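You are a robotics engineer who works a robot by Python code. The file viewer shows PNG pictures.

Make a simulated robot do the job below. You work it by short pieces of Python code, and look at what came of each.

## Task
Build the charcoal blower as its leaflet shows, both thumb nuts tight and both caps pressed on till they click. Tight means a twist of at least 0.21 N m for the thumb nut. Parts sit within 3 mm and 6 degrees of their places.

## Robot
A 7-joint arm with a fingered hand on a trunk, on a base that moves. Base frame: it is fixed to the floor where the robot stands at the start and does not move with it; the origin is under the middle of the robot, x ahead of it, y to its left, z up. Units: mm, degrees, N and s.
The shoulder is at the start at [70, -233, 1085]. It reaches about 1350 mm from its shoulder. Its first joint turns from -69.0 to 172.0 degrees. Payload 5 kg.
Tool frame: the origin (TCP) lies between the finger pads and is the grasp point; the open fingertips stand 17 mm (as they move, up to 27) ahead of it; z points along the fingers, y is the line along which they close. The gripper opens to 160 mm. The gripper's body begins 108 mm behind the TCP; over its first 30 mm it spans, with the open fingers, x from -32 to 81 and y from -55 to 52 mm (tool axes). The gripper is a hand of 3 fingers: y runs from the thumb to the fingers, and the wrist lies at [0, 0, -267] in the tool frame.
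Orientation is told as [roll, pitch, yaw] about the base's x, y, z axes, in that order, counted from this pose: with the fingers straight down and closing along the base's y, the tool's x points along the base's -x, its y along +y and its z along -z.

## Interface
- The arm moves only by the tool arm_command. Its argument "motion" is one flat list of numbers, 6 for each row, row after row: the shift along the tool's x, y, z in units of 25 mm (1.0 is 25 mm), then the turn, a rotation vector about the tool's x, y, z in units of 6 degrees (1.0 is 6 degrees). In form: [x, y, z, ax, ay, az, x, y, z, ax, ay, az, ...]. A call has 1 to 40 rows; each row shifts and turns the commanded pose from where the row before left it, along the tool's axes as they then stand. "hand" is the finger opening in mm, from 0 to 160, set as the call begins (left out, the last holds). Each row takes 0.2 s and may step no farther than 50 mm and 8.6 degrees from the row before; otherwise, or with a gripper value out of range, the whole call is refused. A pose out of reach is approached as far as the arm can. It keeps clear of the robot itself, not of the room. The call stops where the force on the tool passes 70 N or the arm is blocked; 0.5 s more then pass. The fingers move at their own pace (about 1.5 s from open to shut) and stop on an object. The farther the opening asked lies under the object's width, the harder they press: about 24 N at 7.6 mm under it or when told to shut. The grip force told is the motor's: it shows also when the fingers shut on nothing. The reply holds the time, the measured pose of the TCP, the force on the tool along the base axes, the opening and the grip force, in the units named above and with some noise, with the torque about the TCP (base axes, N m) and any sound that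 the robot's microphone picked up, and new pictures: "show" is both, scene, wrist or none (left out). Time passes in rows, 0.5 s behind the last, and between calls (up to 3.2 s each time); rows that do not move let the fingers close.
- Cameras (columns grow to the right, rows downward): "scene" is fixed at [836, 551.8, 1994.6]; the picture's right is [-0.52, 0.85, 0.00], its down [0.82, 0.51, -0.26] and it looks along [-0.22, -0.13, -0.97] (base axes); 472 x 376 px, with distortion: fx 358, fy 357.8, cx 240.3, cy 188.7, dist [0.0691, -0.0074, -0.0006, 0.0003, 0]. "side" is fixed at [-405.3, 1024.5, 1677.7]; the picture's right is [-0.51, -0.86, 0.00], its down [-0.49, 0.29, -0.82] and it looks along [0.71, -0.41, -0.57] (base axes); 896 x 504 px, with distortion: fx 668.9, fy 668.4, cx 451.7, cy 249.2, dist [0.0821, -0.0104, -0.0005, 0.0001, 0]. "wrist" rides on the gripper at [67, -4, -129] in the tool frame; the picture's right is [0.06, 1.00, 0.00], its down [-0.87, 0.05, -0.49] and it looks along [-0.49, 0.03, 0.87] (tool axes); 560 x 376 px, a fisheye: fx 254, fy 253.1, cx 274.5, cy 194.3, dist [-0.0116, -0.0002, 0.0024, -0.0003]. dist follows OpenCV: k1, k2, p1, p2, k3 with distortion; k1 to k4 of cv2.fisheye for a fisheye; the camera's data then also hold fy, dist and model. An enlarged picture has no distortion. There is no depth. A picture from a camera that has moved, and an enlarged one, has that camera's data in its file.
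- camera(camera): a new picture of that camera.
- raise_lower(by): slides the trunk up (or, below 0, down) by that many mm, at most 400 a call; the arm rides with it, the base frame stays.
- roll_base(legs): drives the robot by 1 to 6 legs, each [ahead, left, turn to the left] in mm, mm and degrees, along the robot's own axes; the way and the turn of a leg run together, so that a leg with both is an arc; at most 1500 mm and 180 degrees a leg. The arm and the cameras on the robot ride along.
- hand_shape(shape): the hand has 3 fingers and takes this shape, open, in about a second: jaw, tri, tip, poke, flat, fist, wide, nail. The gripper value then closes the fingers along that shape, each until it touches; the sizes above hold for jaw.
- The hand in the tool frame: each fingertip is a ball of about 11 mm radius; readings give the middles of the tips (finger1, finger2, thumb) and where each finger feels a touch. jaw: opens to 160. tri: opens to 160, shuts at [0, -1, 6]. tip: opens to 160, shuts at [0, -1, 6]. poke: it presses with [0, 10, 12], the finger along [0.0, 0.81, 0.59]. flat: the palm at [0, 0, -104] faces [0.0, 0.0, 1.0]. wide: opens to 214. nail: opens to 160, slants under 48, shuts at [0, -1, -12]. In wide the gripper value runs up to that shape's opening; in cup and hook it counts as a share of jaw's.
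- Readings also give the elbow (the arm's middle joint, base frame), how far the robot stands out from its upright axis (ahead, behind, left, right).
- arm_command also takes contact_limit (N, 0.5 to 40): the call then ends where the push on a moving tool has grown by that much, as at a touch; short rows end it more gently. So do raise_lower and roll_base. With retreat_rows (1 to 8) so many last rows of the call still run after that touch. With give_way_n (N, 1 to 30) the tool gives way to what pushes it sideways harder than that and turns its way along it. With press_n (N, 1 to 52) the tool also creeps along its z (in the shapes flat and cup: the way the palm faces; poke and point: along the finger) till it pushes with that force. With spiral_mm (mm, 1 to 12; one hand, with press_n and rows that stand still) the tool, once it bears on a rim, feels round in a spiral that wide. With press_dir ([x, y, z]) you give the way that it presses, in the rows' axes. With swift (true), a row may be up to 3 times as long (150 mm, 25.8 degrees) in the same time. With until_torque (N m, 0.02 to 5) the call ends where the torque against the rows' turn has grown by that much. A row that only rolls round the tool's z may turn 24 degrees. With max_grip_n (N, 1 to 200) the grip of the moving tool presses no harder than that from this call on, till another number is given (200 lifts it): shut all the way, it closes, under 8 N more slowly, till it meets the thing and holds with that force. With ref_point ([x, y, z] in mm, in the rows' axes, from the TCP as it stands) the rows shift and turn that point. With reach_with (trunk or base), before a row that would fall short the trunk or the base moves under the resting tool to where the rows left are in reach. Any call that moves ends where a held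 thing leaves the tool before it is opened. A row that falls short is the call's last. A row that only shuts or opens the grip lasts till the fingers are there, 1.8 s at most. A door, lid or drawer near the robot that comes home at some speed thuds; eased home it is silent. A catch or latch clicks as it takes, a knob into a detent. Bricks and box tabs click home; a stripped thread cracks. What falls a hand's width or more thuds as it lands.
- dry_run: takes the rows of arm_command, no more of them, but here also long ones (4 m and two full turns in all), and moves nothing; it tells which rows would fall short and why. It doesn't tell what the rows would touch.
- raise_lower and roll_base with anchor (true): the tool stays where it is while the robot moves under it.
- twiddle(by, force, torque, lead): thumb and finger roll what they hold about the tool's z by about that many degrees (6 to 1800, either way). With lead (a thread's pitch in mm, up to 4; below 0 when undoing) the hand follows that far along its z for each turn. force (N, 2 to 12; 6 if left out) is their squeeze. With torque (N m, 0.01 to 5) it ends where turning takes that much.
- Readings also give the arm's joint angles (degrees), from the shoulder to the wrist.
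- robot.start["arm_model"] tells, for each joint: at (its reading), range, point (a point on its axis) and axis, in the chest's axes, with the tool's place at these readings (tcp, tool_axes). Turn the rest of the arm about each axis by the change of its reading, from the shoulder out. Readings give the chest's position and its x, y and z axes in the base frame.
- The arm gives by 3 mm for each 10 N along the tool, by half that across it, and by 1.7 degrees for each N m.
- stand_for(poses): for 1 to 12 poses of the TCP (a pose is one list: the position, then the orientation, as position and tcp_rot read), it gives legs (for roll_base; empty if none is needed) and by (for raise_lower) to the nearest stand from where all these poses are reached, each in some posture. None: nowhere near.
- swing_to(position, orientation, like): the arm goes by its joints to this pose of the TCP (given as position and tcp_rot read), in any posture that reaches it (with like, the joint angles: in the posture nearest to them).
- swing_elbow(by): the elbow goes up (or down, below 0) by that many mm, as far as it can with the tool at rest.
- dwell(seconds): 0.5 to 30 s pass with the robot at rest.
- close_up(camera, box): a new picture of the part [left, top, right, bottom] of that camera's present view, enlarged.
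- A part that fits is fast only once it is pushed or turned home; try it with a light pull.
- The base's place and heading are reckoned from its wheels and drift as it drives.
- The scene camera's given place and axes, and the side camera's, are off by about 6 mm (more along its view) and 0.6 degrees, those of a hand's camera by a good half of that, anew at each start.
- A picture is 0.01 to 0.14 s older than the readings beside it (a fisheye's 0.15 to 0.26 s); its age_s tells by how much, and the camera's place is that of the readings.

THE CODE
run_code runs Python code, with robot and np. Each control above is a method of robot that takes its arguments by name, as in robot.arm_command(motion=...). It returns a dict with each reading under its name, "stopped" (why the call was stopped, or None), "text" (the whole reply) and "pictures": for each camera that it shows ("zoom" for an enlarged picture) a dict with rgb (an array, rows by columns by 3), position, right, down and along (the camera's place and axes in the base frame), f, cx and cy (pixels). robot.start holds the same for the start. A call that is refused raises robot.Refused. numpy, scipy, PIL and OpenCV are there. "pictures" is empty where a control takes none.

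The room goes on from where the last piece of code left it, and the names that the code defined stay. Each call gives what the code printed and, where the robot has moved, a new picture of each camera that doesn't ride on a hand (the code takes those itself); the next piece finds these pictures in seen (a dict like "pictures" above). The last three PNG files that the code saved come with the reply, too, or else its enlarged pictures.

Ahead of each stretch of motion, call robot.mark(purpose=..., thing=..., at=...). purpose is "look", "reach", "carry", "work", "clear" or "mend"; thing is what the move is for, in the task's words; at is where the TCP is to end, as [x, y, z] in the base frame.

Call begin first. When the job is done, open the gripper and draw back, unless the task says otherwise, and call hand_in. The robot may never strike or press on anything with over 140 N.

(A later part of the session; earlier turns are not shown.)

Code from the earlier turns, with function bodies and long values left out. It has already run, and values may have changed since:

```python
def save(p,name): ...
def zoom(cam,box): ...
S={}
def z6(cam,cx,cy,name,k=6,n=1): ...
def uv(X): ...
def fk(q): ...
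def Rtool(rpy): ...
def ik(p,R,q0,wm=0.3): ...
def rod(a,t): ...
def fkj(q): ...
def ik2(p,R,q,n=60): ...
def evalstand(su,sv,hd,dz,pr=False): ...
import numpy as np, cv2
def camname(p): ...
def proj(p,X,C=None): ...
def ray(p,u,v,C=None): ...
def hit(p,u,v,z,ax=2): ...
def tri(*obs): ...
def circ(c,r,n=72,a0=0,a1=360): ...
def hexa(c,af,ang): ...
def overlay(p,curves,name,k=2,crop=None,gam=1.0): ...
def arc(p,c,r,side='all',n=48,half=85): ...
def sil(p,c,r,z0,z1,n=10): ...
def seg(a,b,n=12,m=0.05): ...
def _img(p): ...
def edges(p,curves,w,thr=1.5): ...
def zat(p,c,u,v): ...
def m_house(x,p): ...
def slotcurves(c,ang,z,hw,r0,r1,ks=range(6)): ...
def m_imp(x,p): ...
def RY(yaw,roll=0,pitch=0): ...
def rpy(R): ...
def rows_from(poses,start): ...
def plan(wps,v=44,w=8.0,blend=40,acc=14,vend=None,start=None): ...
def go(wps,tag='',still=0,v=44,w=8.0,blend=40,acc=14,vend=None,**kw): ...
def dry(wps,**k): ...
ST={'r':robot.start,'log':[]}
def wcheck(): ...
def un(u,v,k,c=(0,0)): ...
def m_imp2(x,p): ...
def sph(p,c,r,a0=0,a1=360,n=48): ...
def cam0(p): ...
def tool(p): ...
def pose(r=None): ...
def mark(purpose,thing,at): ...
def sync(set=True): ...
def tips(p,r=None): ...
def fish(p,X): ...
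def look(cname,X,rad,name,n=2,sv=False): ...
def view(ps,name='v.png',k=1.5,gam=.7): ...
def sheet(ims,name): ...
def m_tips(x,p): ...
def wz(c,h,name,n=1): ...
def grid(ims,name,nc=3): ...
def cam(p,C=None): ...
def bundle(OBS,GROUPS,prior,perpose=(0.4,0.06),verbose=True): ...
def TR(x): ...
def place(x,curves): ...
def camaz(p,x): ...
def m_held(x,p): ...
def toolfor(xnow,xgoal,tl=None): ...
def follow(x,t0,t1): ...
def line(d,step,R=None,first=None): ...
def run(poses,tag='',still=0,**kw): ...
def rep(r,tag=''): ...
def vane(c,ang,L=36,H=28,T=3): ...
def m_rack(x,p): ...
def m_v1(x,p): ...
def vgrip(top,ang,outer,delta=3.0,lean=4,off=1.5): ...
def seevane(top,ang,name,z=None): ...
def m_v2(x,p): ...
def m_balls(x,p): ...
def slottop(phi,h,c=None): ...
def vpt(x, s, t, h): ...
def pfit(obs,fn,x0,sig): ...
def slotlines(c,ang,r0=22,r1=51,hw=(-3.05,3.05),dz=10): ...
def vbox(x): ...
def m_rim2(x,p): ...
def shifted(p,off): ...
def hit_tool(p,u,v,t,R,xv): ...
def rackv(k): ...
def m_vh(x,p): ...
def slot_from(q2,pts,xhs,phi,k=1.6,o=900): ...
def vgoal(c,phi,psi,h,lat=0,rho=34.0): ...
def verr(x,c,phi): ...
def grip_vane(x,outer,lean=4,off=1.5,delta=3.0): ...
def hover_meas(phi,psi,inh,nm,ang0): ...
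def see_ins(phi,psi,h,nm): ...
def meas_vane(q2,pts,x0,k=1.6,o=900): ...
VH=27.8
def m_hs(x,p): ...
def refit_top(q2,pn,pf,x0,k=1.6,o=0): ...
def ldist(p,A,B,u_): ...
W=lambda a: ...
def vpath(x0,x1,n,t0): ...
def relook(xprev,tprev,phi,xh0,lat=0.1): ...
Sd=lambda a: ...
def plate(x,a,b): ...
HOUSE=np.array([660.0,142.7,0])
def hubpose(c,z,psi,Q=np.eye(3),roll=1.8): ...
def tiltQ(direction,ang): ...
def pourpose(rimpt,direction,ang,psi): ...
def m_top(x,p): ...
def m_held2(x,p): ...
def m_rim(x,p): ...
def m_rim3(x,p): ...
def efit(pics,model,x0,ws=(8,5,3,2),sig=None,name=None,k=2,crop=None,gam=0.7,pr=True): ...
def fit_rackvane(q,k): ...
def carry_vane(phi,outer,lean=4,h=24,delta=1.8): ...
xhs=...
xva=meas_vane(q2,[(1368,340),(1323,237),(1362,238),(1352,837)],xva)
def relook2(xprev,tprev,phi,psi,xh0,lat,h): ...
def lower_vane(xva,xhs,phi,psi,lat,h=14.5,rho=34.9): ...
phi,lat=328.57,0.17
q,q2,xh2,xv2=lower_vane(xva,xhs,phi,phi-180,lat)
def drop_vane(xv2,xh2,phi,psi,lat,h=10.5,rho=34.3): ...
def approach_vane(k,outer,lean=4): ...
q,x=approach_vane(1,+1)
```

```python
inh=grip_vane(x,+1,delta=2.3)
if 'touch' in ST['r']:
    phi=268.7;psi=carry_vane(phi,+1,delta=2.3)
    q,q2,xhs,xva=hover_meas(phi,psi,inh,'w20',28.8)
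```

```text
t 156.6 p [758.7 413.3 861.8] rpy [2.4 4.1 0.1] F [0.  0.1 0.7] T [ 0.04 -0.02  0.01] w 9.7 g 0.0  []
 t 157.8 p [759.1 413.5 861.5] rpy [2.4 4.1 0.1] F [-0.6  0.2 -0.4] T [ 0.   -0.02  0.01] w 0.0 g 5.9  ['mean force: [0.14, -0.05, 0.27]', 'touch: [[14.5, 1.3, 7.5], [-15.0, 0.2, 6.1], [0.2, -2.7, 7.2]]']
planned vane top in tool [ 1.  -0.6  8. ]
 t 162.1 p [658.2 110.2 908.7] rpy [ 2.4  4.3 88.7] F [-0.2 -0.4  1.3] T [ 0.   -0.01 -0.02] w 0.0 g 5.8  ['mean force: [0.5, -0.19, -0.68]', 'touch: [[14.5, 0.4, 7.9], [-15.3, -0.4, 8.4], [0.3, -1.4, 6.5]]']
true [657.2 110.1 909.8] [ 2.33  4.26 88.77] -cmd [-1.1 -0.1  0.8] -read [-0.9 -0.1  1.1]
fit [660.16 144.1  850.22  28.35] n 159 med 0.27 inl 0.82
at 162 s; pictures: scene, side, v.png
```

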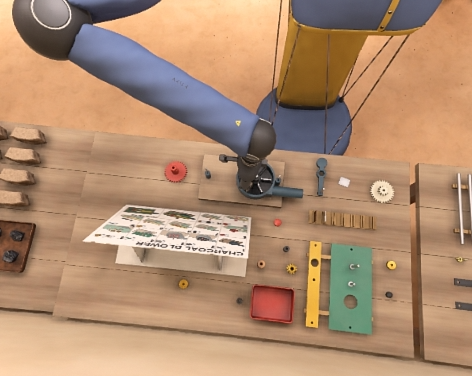

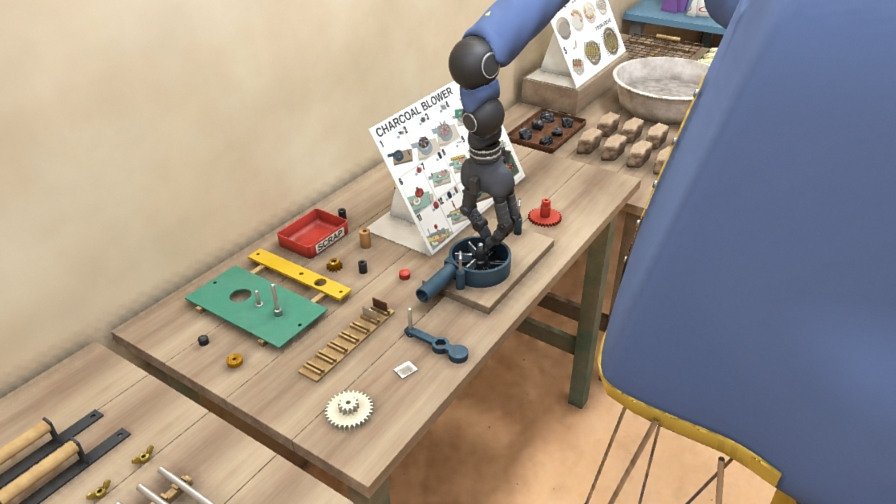

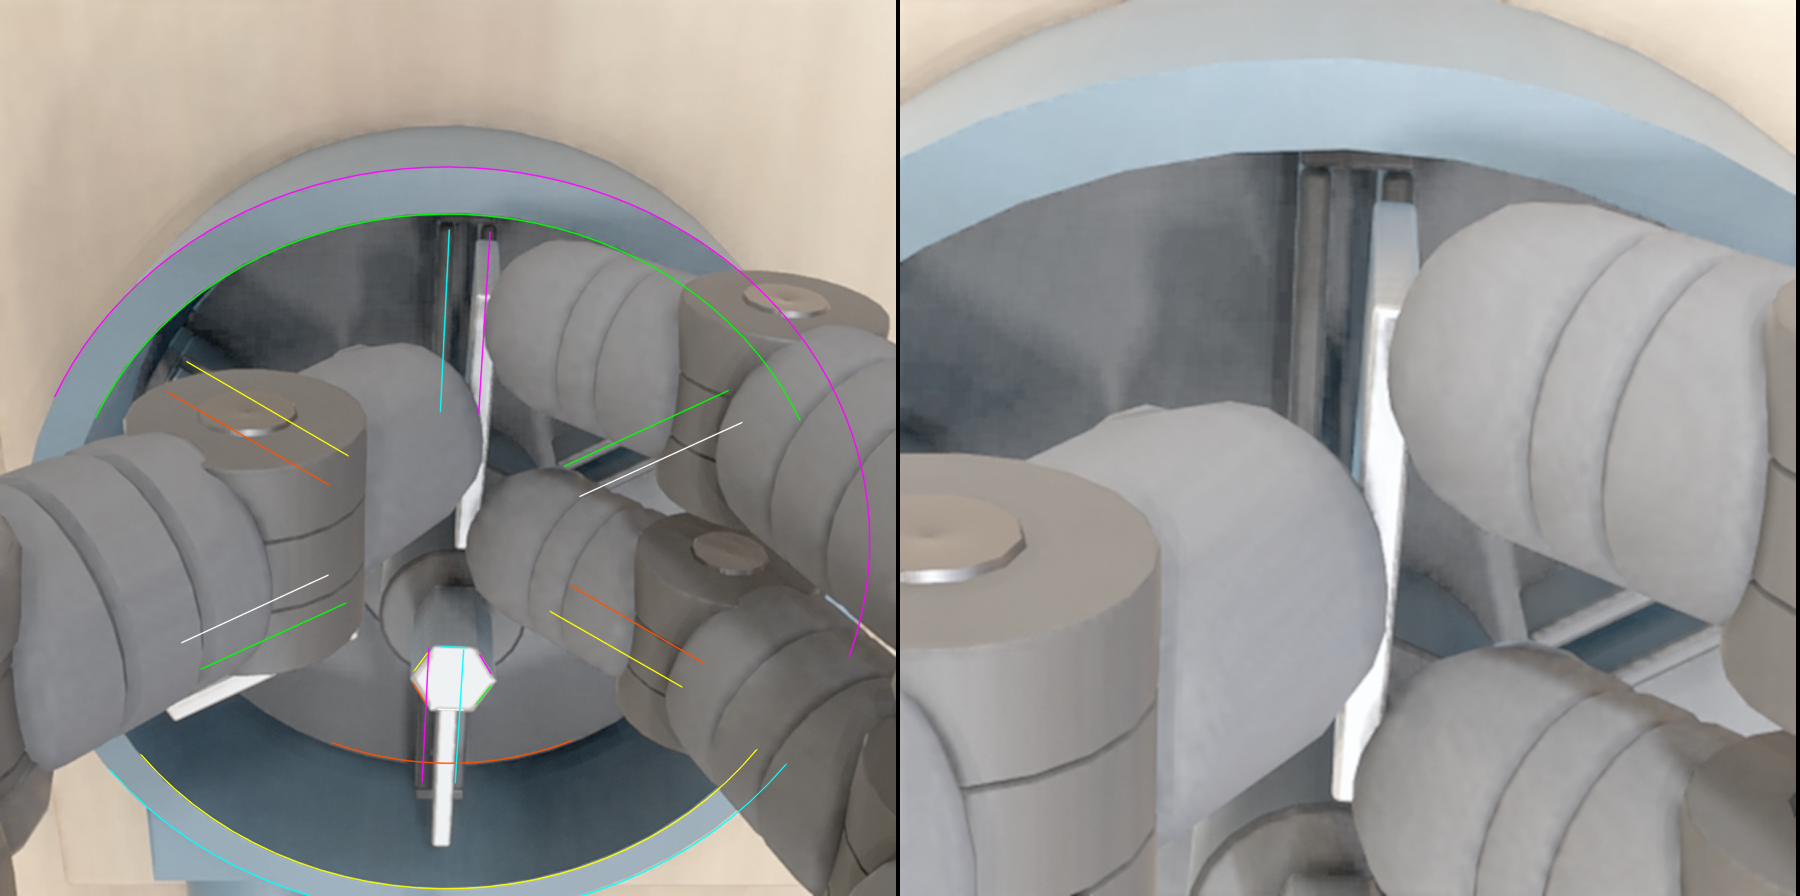

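```python
import inspect
xva=meas_vane(q2,[(1372,309),(1375,202),(1416,204),(1333,799)],xva)
slot_from(q2,[(1315,173),(1398,176),(1307,420)],xhs,phi)
verr(xva,xhs,phi)
sl=slotlines(xhs,phi,dz=11)
sheet([overlay(q2,[],None,1.6,None,.55),overlay(q2,vbox(xva)+sl,None,1.6,None,.55)],'v.png')
```

```text
vane [657.83 108.74 902.01  87.28  -0.45   1.4 ] [-0.  -0.3  0.1 -0.  -0.1  0.5  0.1 -0.2  0.3  0.1  0.2 -0.4  0.3  0.7]
 in tool [ 0.7 -0.9  7.9]
[(51.52, 3.16), (51.65, -3.19), (31.83, 2.97)]
 bottom end: radial 52.48 lateral -2.61 h 24.15
 bottom end: radial 18.79 lateral -1.79 h 23.85
at 162 s; pictures: v.png
```

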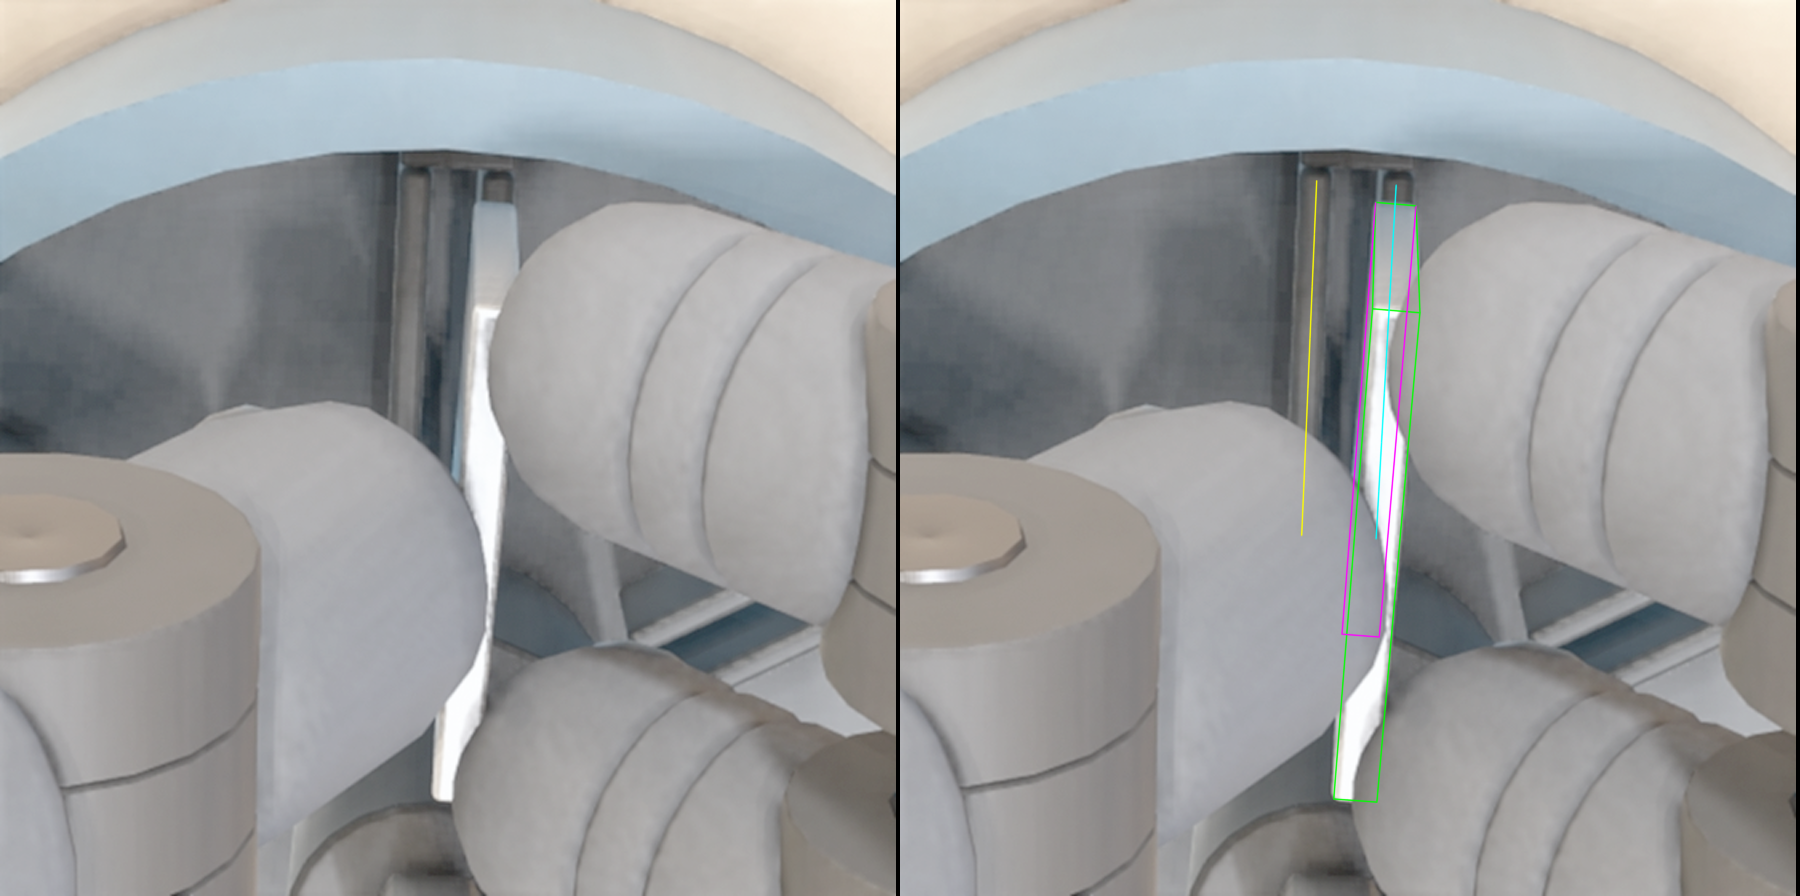

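```python
phi=268.8;lat=-0.15
q,q2,xh2,xv2=lower_vane(xva,xhs,phi,phi-180,lat)
```

```text
t 164.1 p [658.5 111.9 899.5] rpy [ 1.1  3.6 90.1] F [0.6 0.5 0.2] T [0.01 0.03 0.04] w 0.0 g 5.8  ['touch: [[14.8, 1.4, 8.7], [-15.4, -0.2, 7.1], [0.0, -2.2, 6.6]]']
true [659.2 111.4 899.2] [ 1.11  3.54 90.18] -cmd [ 0.7  1.  -1.1] -read [ 0.7 -0.4 -0.3]
fit [660.99 145.13 850.12  28.35] n 147 med 0.27 inl 0.79
 bottom end: radial 51.63 lateral -0.36 h 13.39
 bottom end: radial 17.93 lateral -0.35 h 13.53
at 164 s; pictures: scene, side, v.png
```

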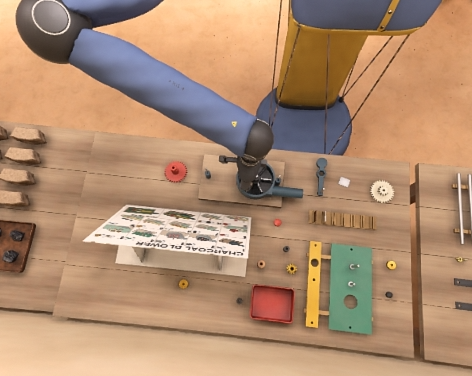

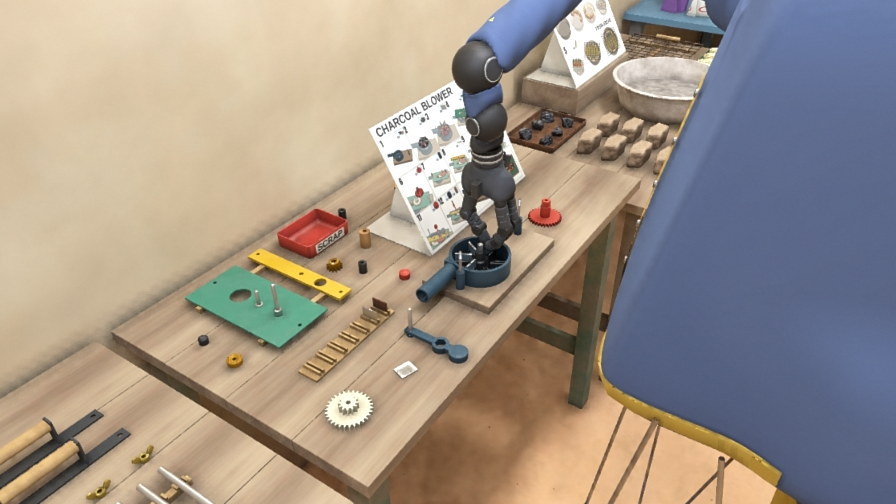

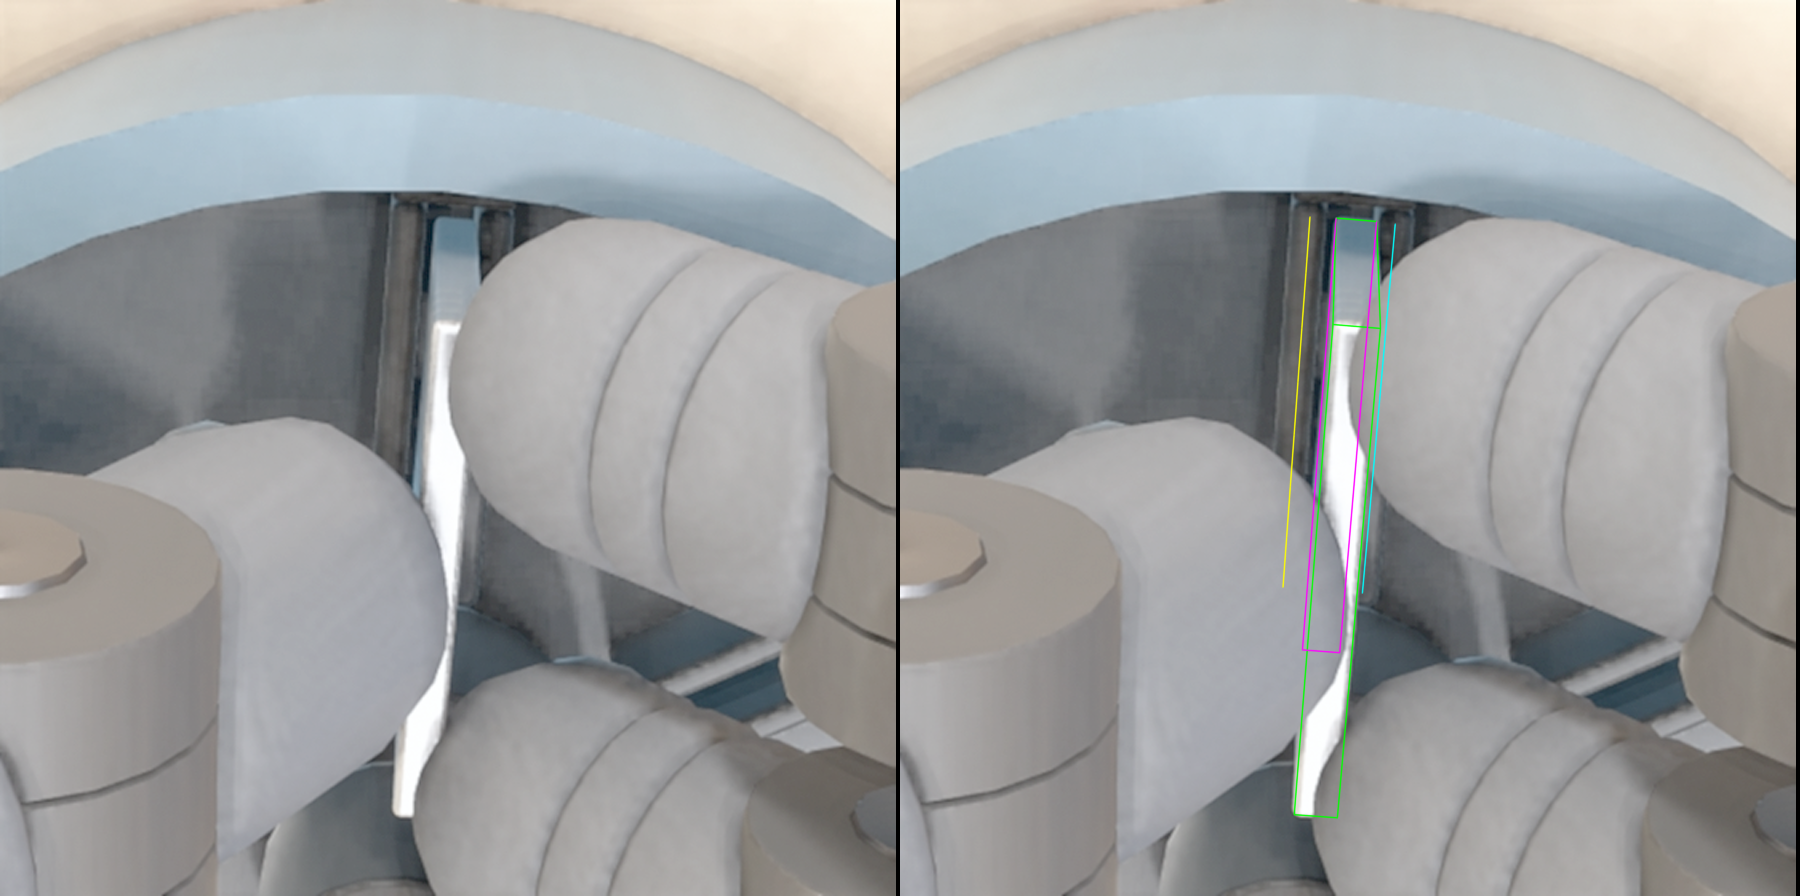

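```python
xh3,xv3=drop_vane(xv2,xh2,phi,phi-180,-0.1)
```

```text
t 165.5 p [658.6 111.1 895.5] rpy [ 1.   3.6 90.1] F [ 0.1 -0.3 -0.8] T [-0.05 -0.01 -0.01] w 0.0 g 5.3  ['touch: [[15.4, 0.7, 7.9], [-15.4, -0.6, 5.6], [-0.5, -2.8, 6.8]]']
true [658.9 110.7 896.3] [ 1.05  3.54 90.1 ] -cmd [-0.5 -1.3  0.1] -read [ 0.3 -0.4  0.8]
fit [660.01 143.29 849.31  28.35] n 147 med 0.48 inl 0.78
 bottom end: radial 50.50 lateral 0.26 h 11.29
 bottom end: radial 16.80 lateral 0.32 h 11.43
 t 166.3 p [658.6 111.3 895.5] rpy [ 1.   3.5 90.2] F [-0.2 -0.7 -0.4] T [ 0.01 -0.    0.03] w 5.7 g 0.1  ['mean force: [-0.14, -0.59, -0.14]']
at 166 s; pictures: scene, side, v.png, o1.png
```

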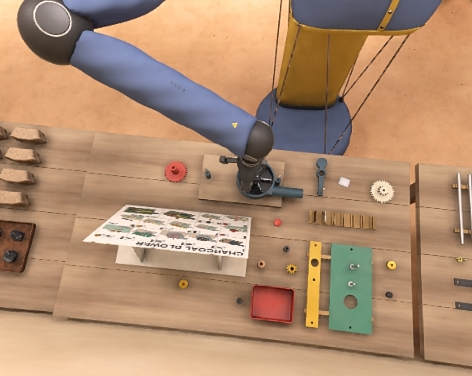

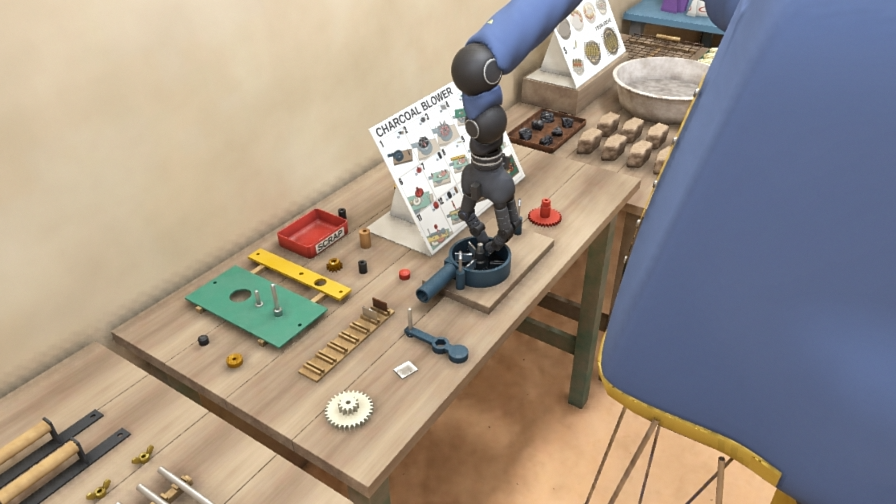

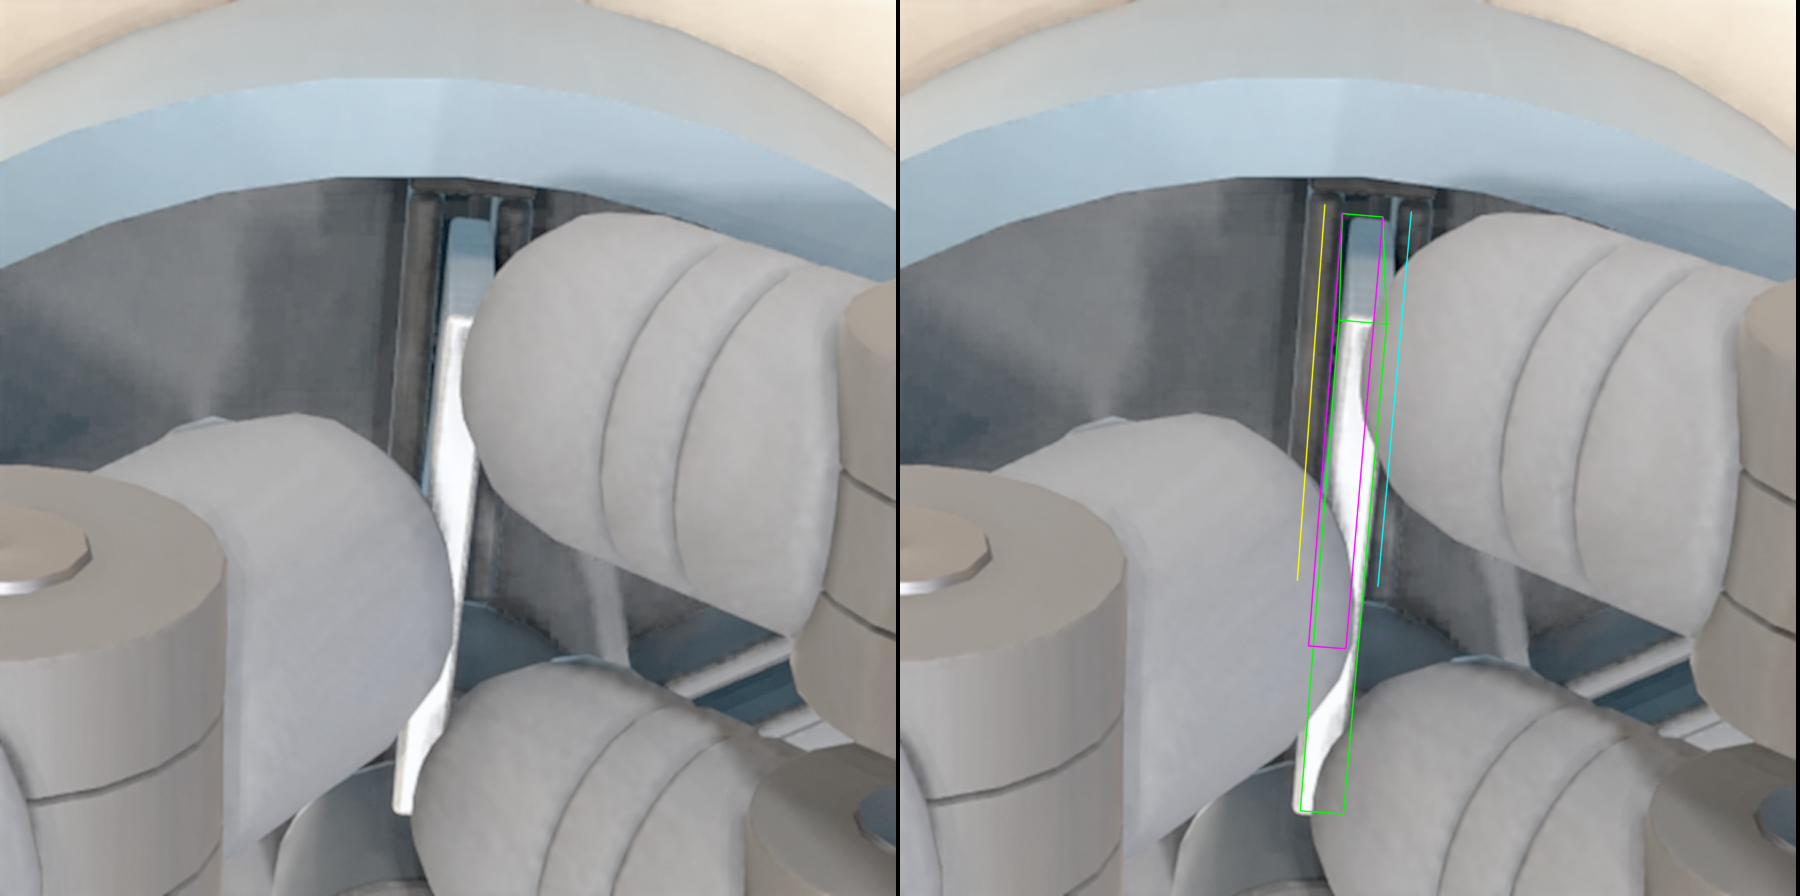

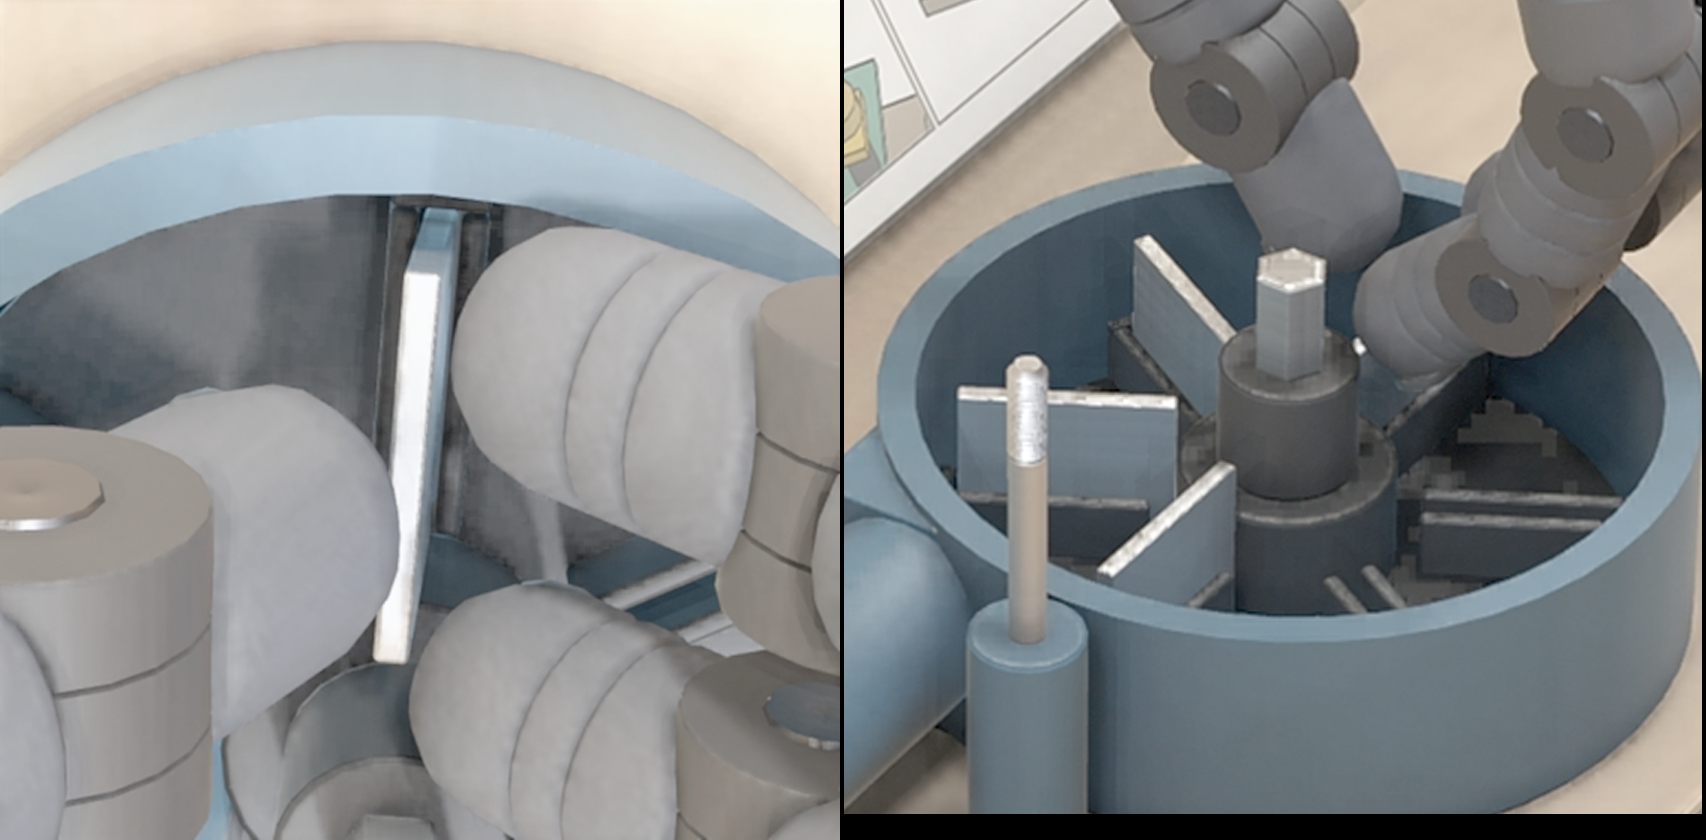

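```python
qq=S.get('wd')
if qq is not None:
    for z in (877.1,879,882):
        a=hit(qq,*un(422,273,1.5),z);b=hit(qq,*un(390,660,1.5),z);print(z,np.linalg.norm(a-b).round(1),np.linalg.norm(a[:2]-xh3[:2]).round(1),np.linalg.norm(b[:2]-xh3[:2]).round(1))
q,x=approach_vane(0,+1)
```

```text
877.1 35.3 50.4 15.2
879 34.8 50.9 16.2
882 34.1 51.7 17.7
 t 170.4 p [760.1 383.  876. ] rpy [2.8 3.8 0. ] F [ 0.2 -1.1  0.1] T [0. 0. 0.] w 9.3 g 0.0  ['mean force: [0.0, -0.06, -0.26]']
true [760.5 382.  874.5] [2.77 3.79 0.01] -cmd [ 1.1 -0.9 -1. ] -read [ 0.4 -1.  -1.5]
vane [758.93 381.55 853.39   0.02] 57.8
at 170 s; pictures: scene, side, o1.png
```

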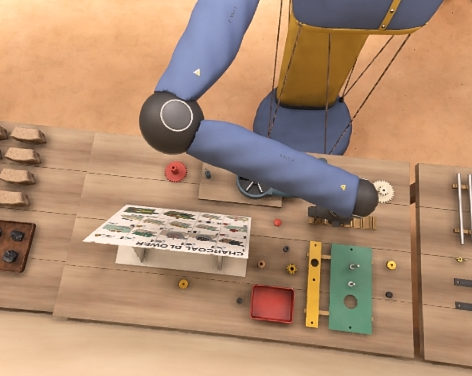

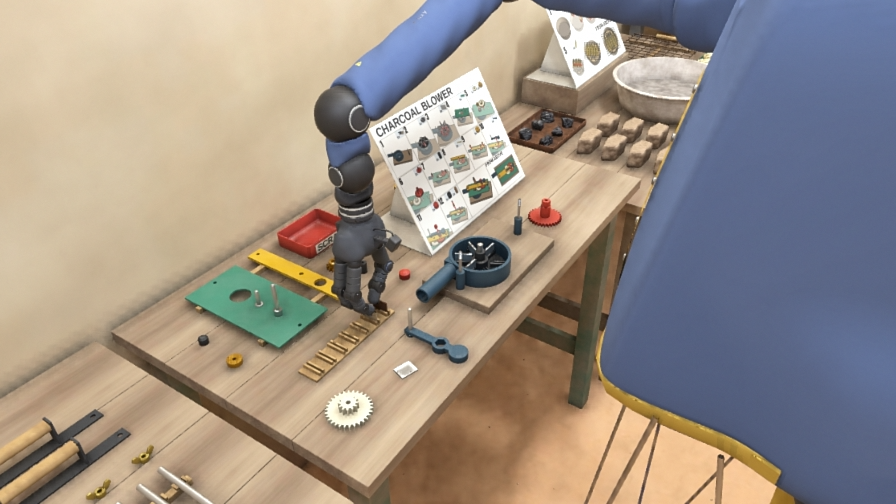

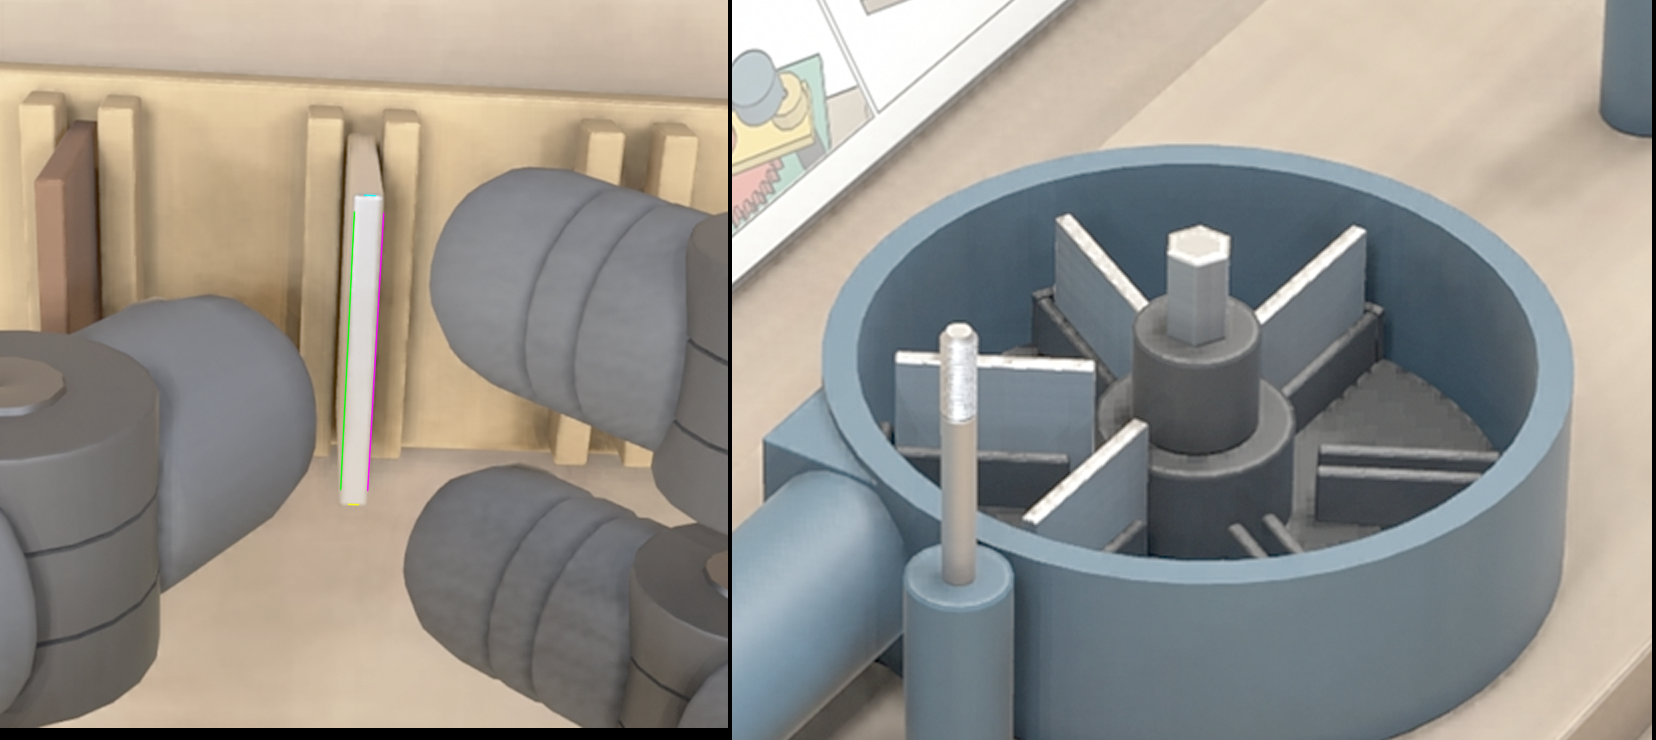

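```python
inh=grip_vane(x,+1,delta=2.3)
assert 'touch' in ST['r'] 
print(ST['r']['touch'])
phi=148.7
psi=carry_vane(phi,+1,delta=2.3)
q,q2,xhs,xva=hover_meas(phi,psi,inh,'h5',28.6)
```

```text
t 171.5 p [759.5 382.3 861.3] rpy [ 2.2  3.8 -0.1] F [0.  0.3 0.1] T [-0.02 -0.02  0.02] w 9.3 g 0.1  []
 t 172.7 p [759.8 383.4 862.5] rpy [ 2.2  3.8 -0.1] F [0.1 0.2 0.8] T [ 0.04 -0.02 -0.02] w 0.0 g 6.0  ['mean force: [0.25, -0.31, 0.27]', 'touch: [[15.2, 0.7, 8.9], [-14.6, 0.6, 7.8], [0.5, -3.1, 8.4]]']
planned vane top in tool [ 1.  -0.6  8. ]
[[15.2, 0.7, 8.9], [-14.6, 0.6, 7.8], [0.5, -3.1, 8.4]]
 t 176.6 p [631.  160.3 910.6] rpy [  2.1   4.  -31. ] F [ 0.3  0.5 -0.3] T [-0.01 -0.   -0.01] w 0.0 g 5.8  ['mean force: [0.33, 0.38, -0.52]']
true [630.8 159.1 910.7] [  2.05   4.   -31.12] -cmd [-1.9 -1.4  1.6] -read [-0.2 -1.2  0.1]
fit [658.97 143.17 848.02  28.28] n 172 med 0.26 inl 0.88
at 177 s; pictures: scene, side, v.png
```

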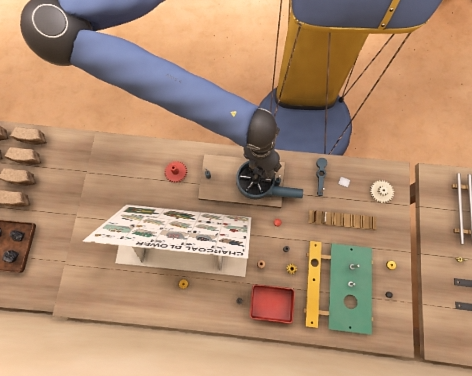

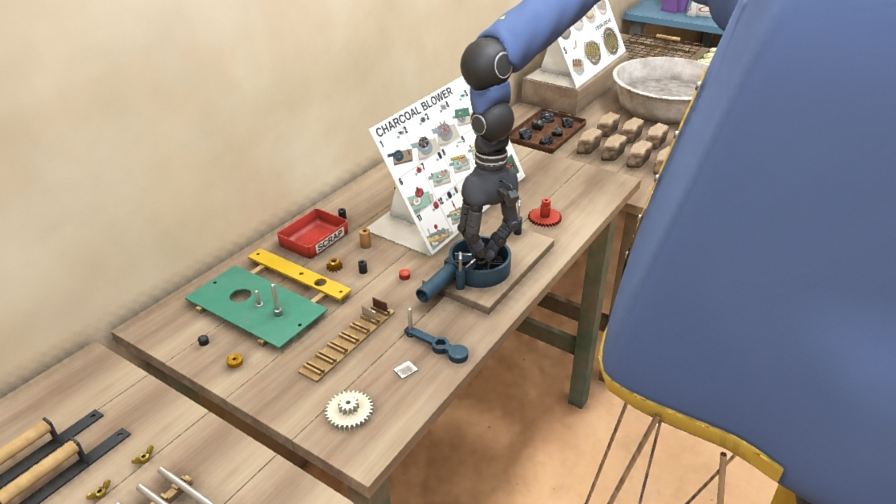

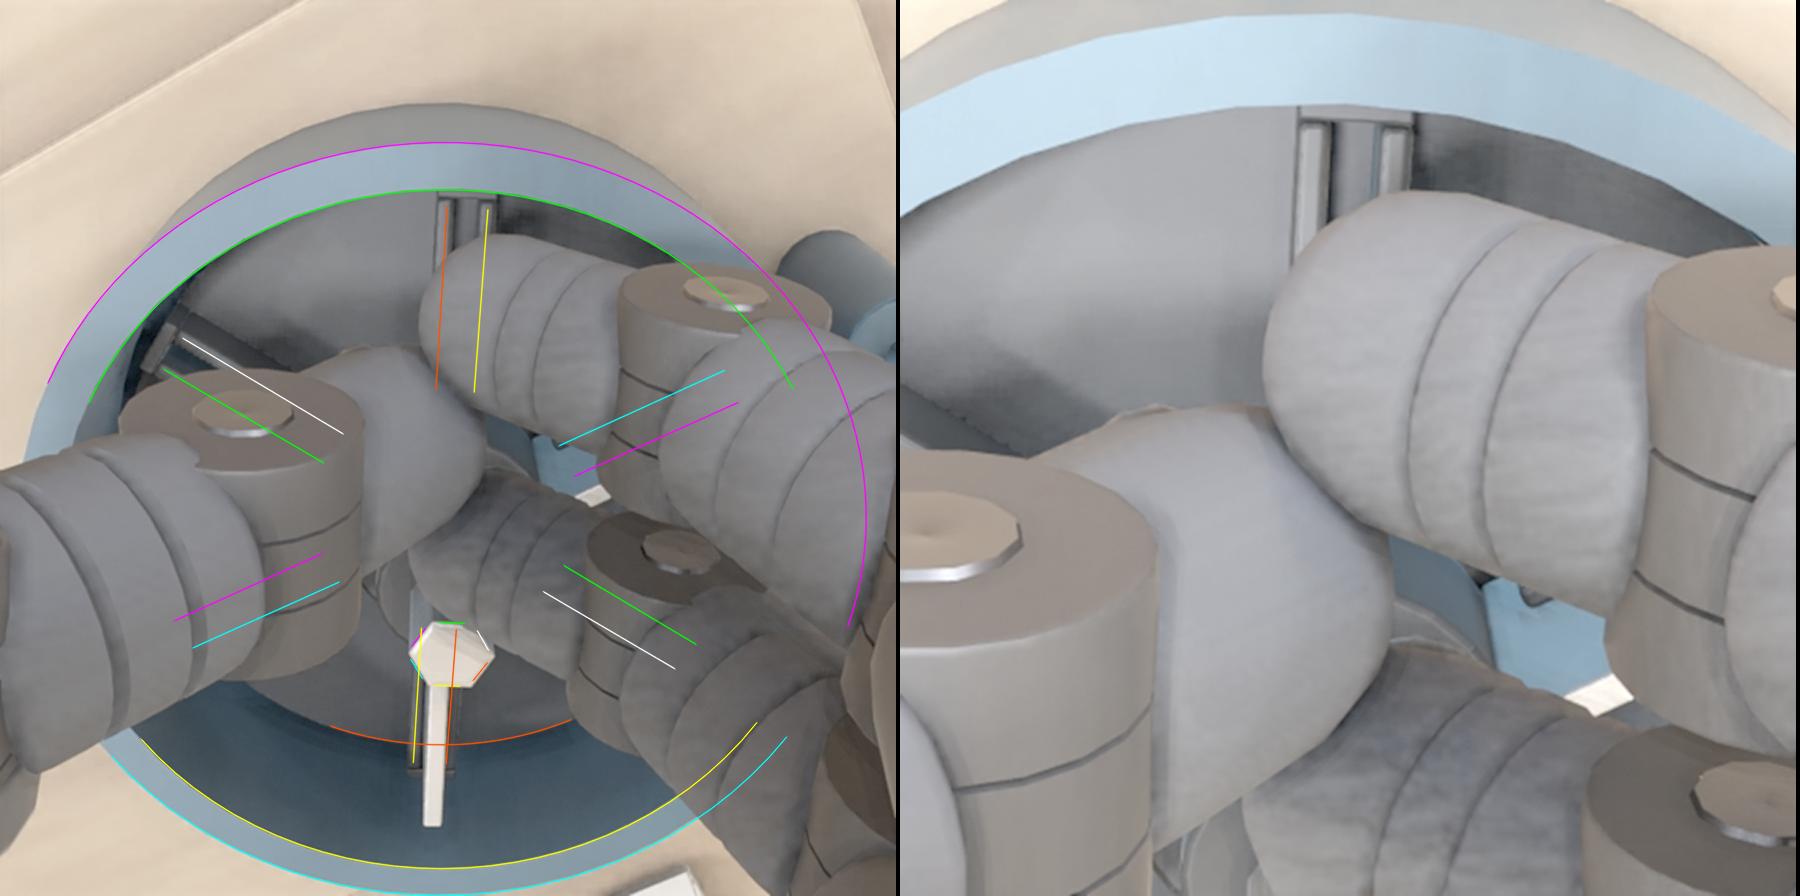

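```python
c=look('side',rackv(0)+[0,0,-10],45,'sr')
sheet([overlay(c,[],None,1.5,None,.7)],'o2.png')
g=vgrip(rackv(0),0,1,lean=4);hov=(g[0]+[0,0,13],g[1]);p,R=ST['cmd'];y0=-31
mark('mend','vane',hov[0])
ori=lambda f:vgrip([0,0,0],y0*f,1,lean=4)[1]
wp=[(p+[0,0,42],R),(np.r_[p[:2]+[5,15],980],ori(.85)),(np.r_[(p[:2]+hov[0][:2])/2,980],ori(.45)),(np.array([hov[0][0]-8,hov[0][1]-25,965]),g[1]),(hov[0]+[0,0,25],g[1]),hov]
r=run(plan(wp,blend=[15,45,40,50,15],w=8.3),still=2,hand=9);sync()
q=look('wrist',rackv(0)+[0,0,8],34,'wv0');x=fit_rackvane(q,0)
sheet([overlay(q,m_v2(x,q),None,1.5,None,.6)],'o1.png')
```

```text
t 179.7 p [759.9 384.8 876.5] rpy [ 2.7  4.  -0.1] F [-0.6 -0.4  0.3] T [0.02 0.01 0.02] w 10.2 g 0.0  ['mean force: [0.25, 0.16, 0.12]']
true [760.  383.  875.9] [ 2.58  4.   -0.07] -cmd [0.6 0.1 0.4] -read [ 0.1 -1.8 -0.6]
vane [759.74 381.04 853.33  -1.54] 48.9
at 180 s; pictures: scene, side, o2.png, o1.png
```

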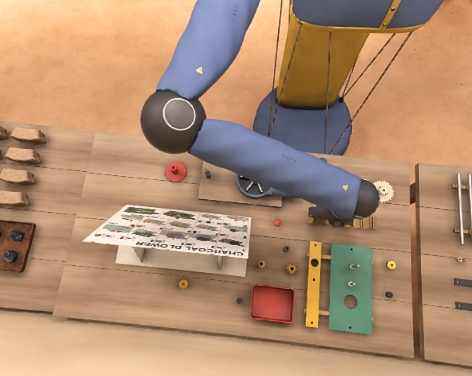

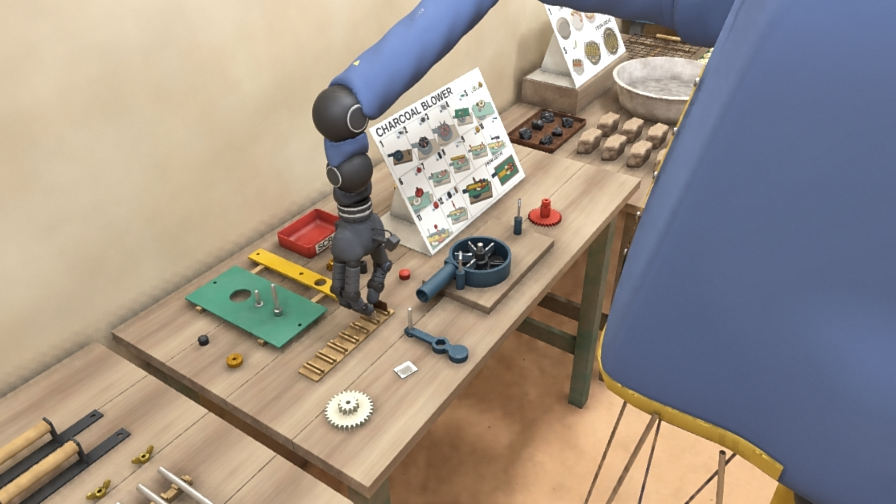

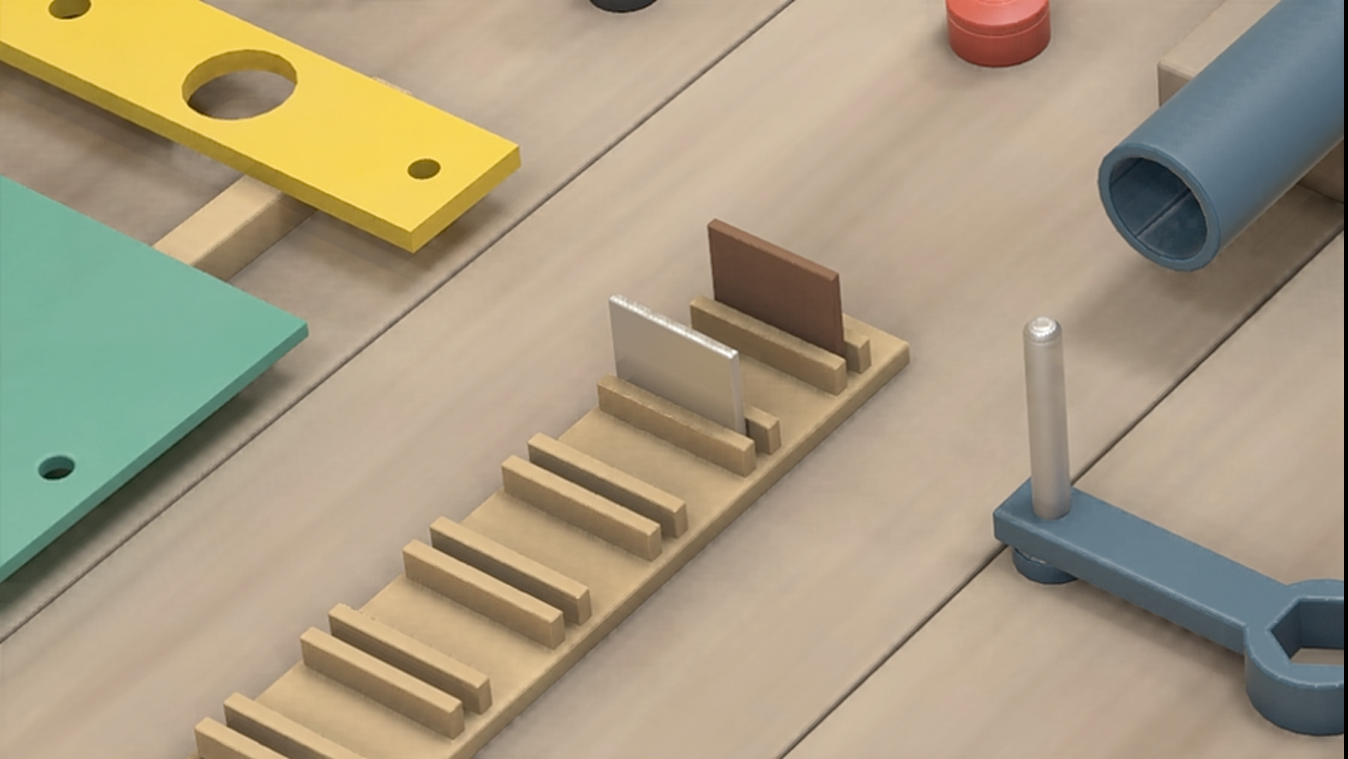

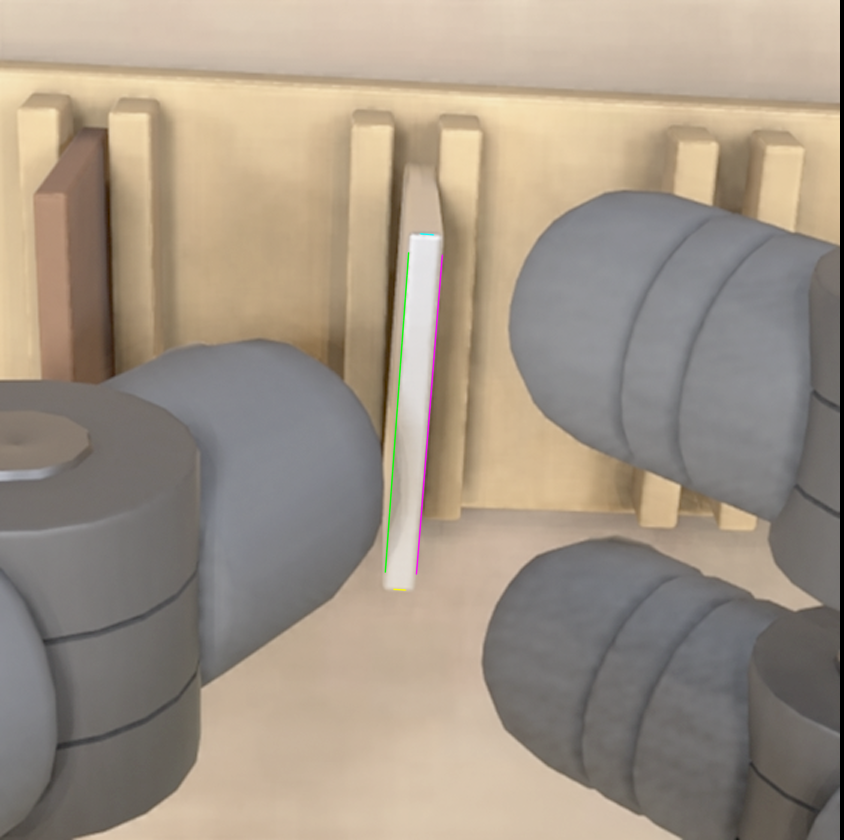

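```python
inh=grip_vane(x,+1,delta=1.2)
sync(False)
q=look('wrist',rackv(0)+[0,0,0],34,'wv0')
sheet([overlay(q,m_v2(x,q),None,1.5,None,.6)],'o1.png')
```

```text
t 180.6 p [763.4 382.6 860.6] rpy [ 2.7  4.2 -1.4] F [ 0.   0.  -0.7] T [-0.01 -0.    0.01] w 10.2 g 0.1  []
 t 181.8 p [763.4 382.6 860.4] rpy [ 2.7  4.2 -1.4] F [ 0.1 -0.4  0.6] T [-0.02  0.03  0.05] w 1.2 g 6.2  ['mean force: [0.04, 0.02, 0.29]', 'touch: [[14.7, 0.9, 7.9], [-15.4, 1.3, 5.8], [0.2, -2.2, 7.3]]']
planned vane top in tool [ 1.1 -0.6  6.9]
true [762.8 381.9 860. ] [ 2.71  4.07 -1.38] -cmd [ 1.4  0.6 -0.2] -read [-0.6 -0.7 -0.4]
at 182 s; pictures: scene, side, o1.png
```

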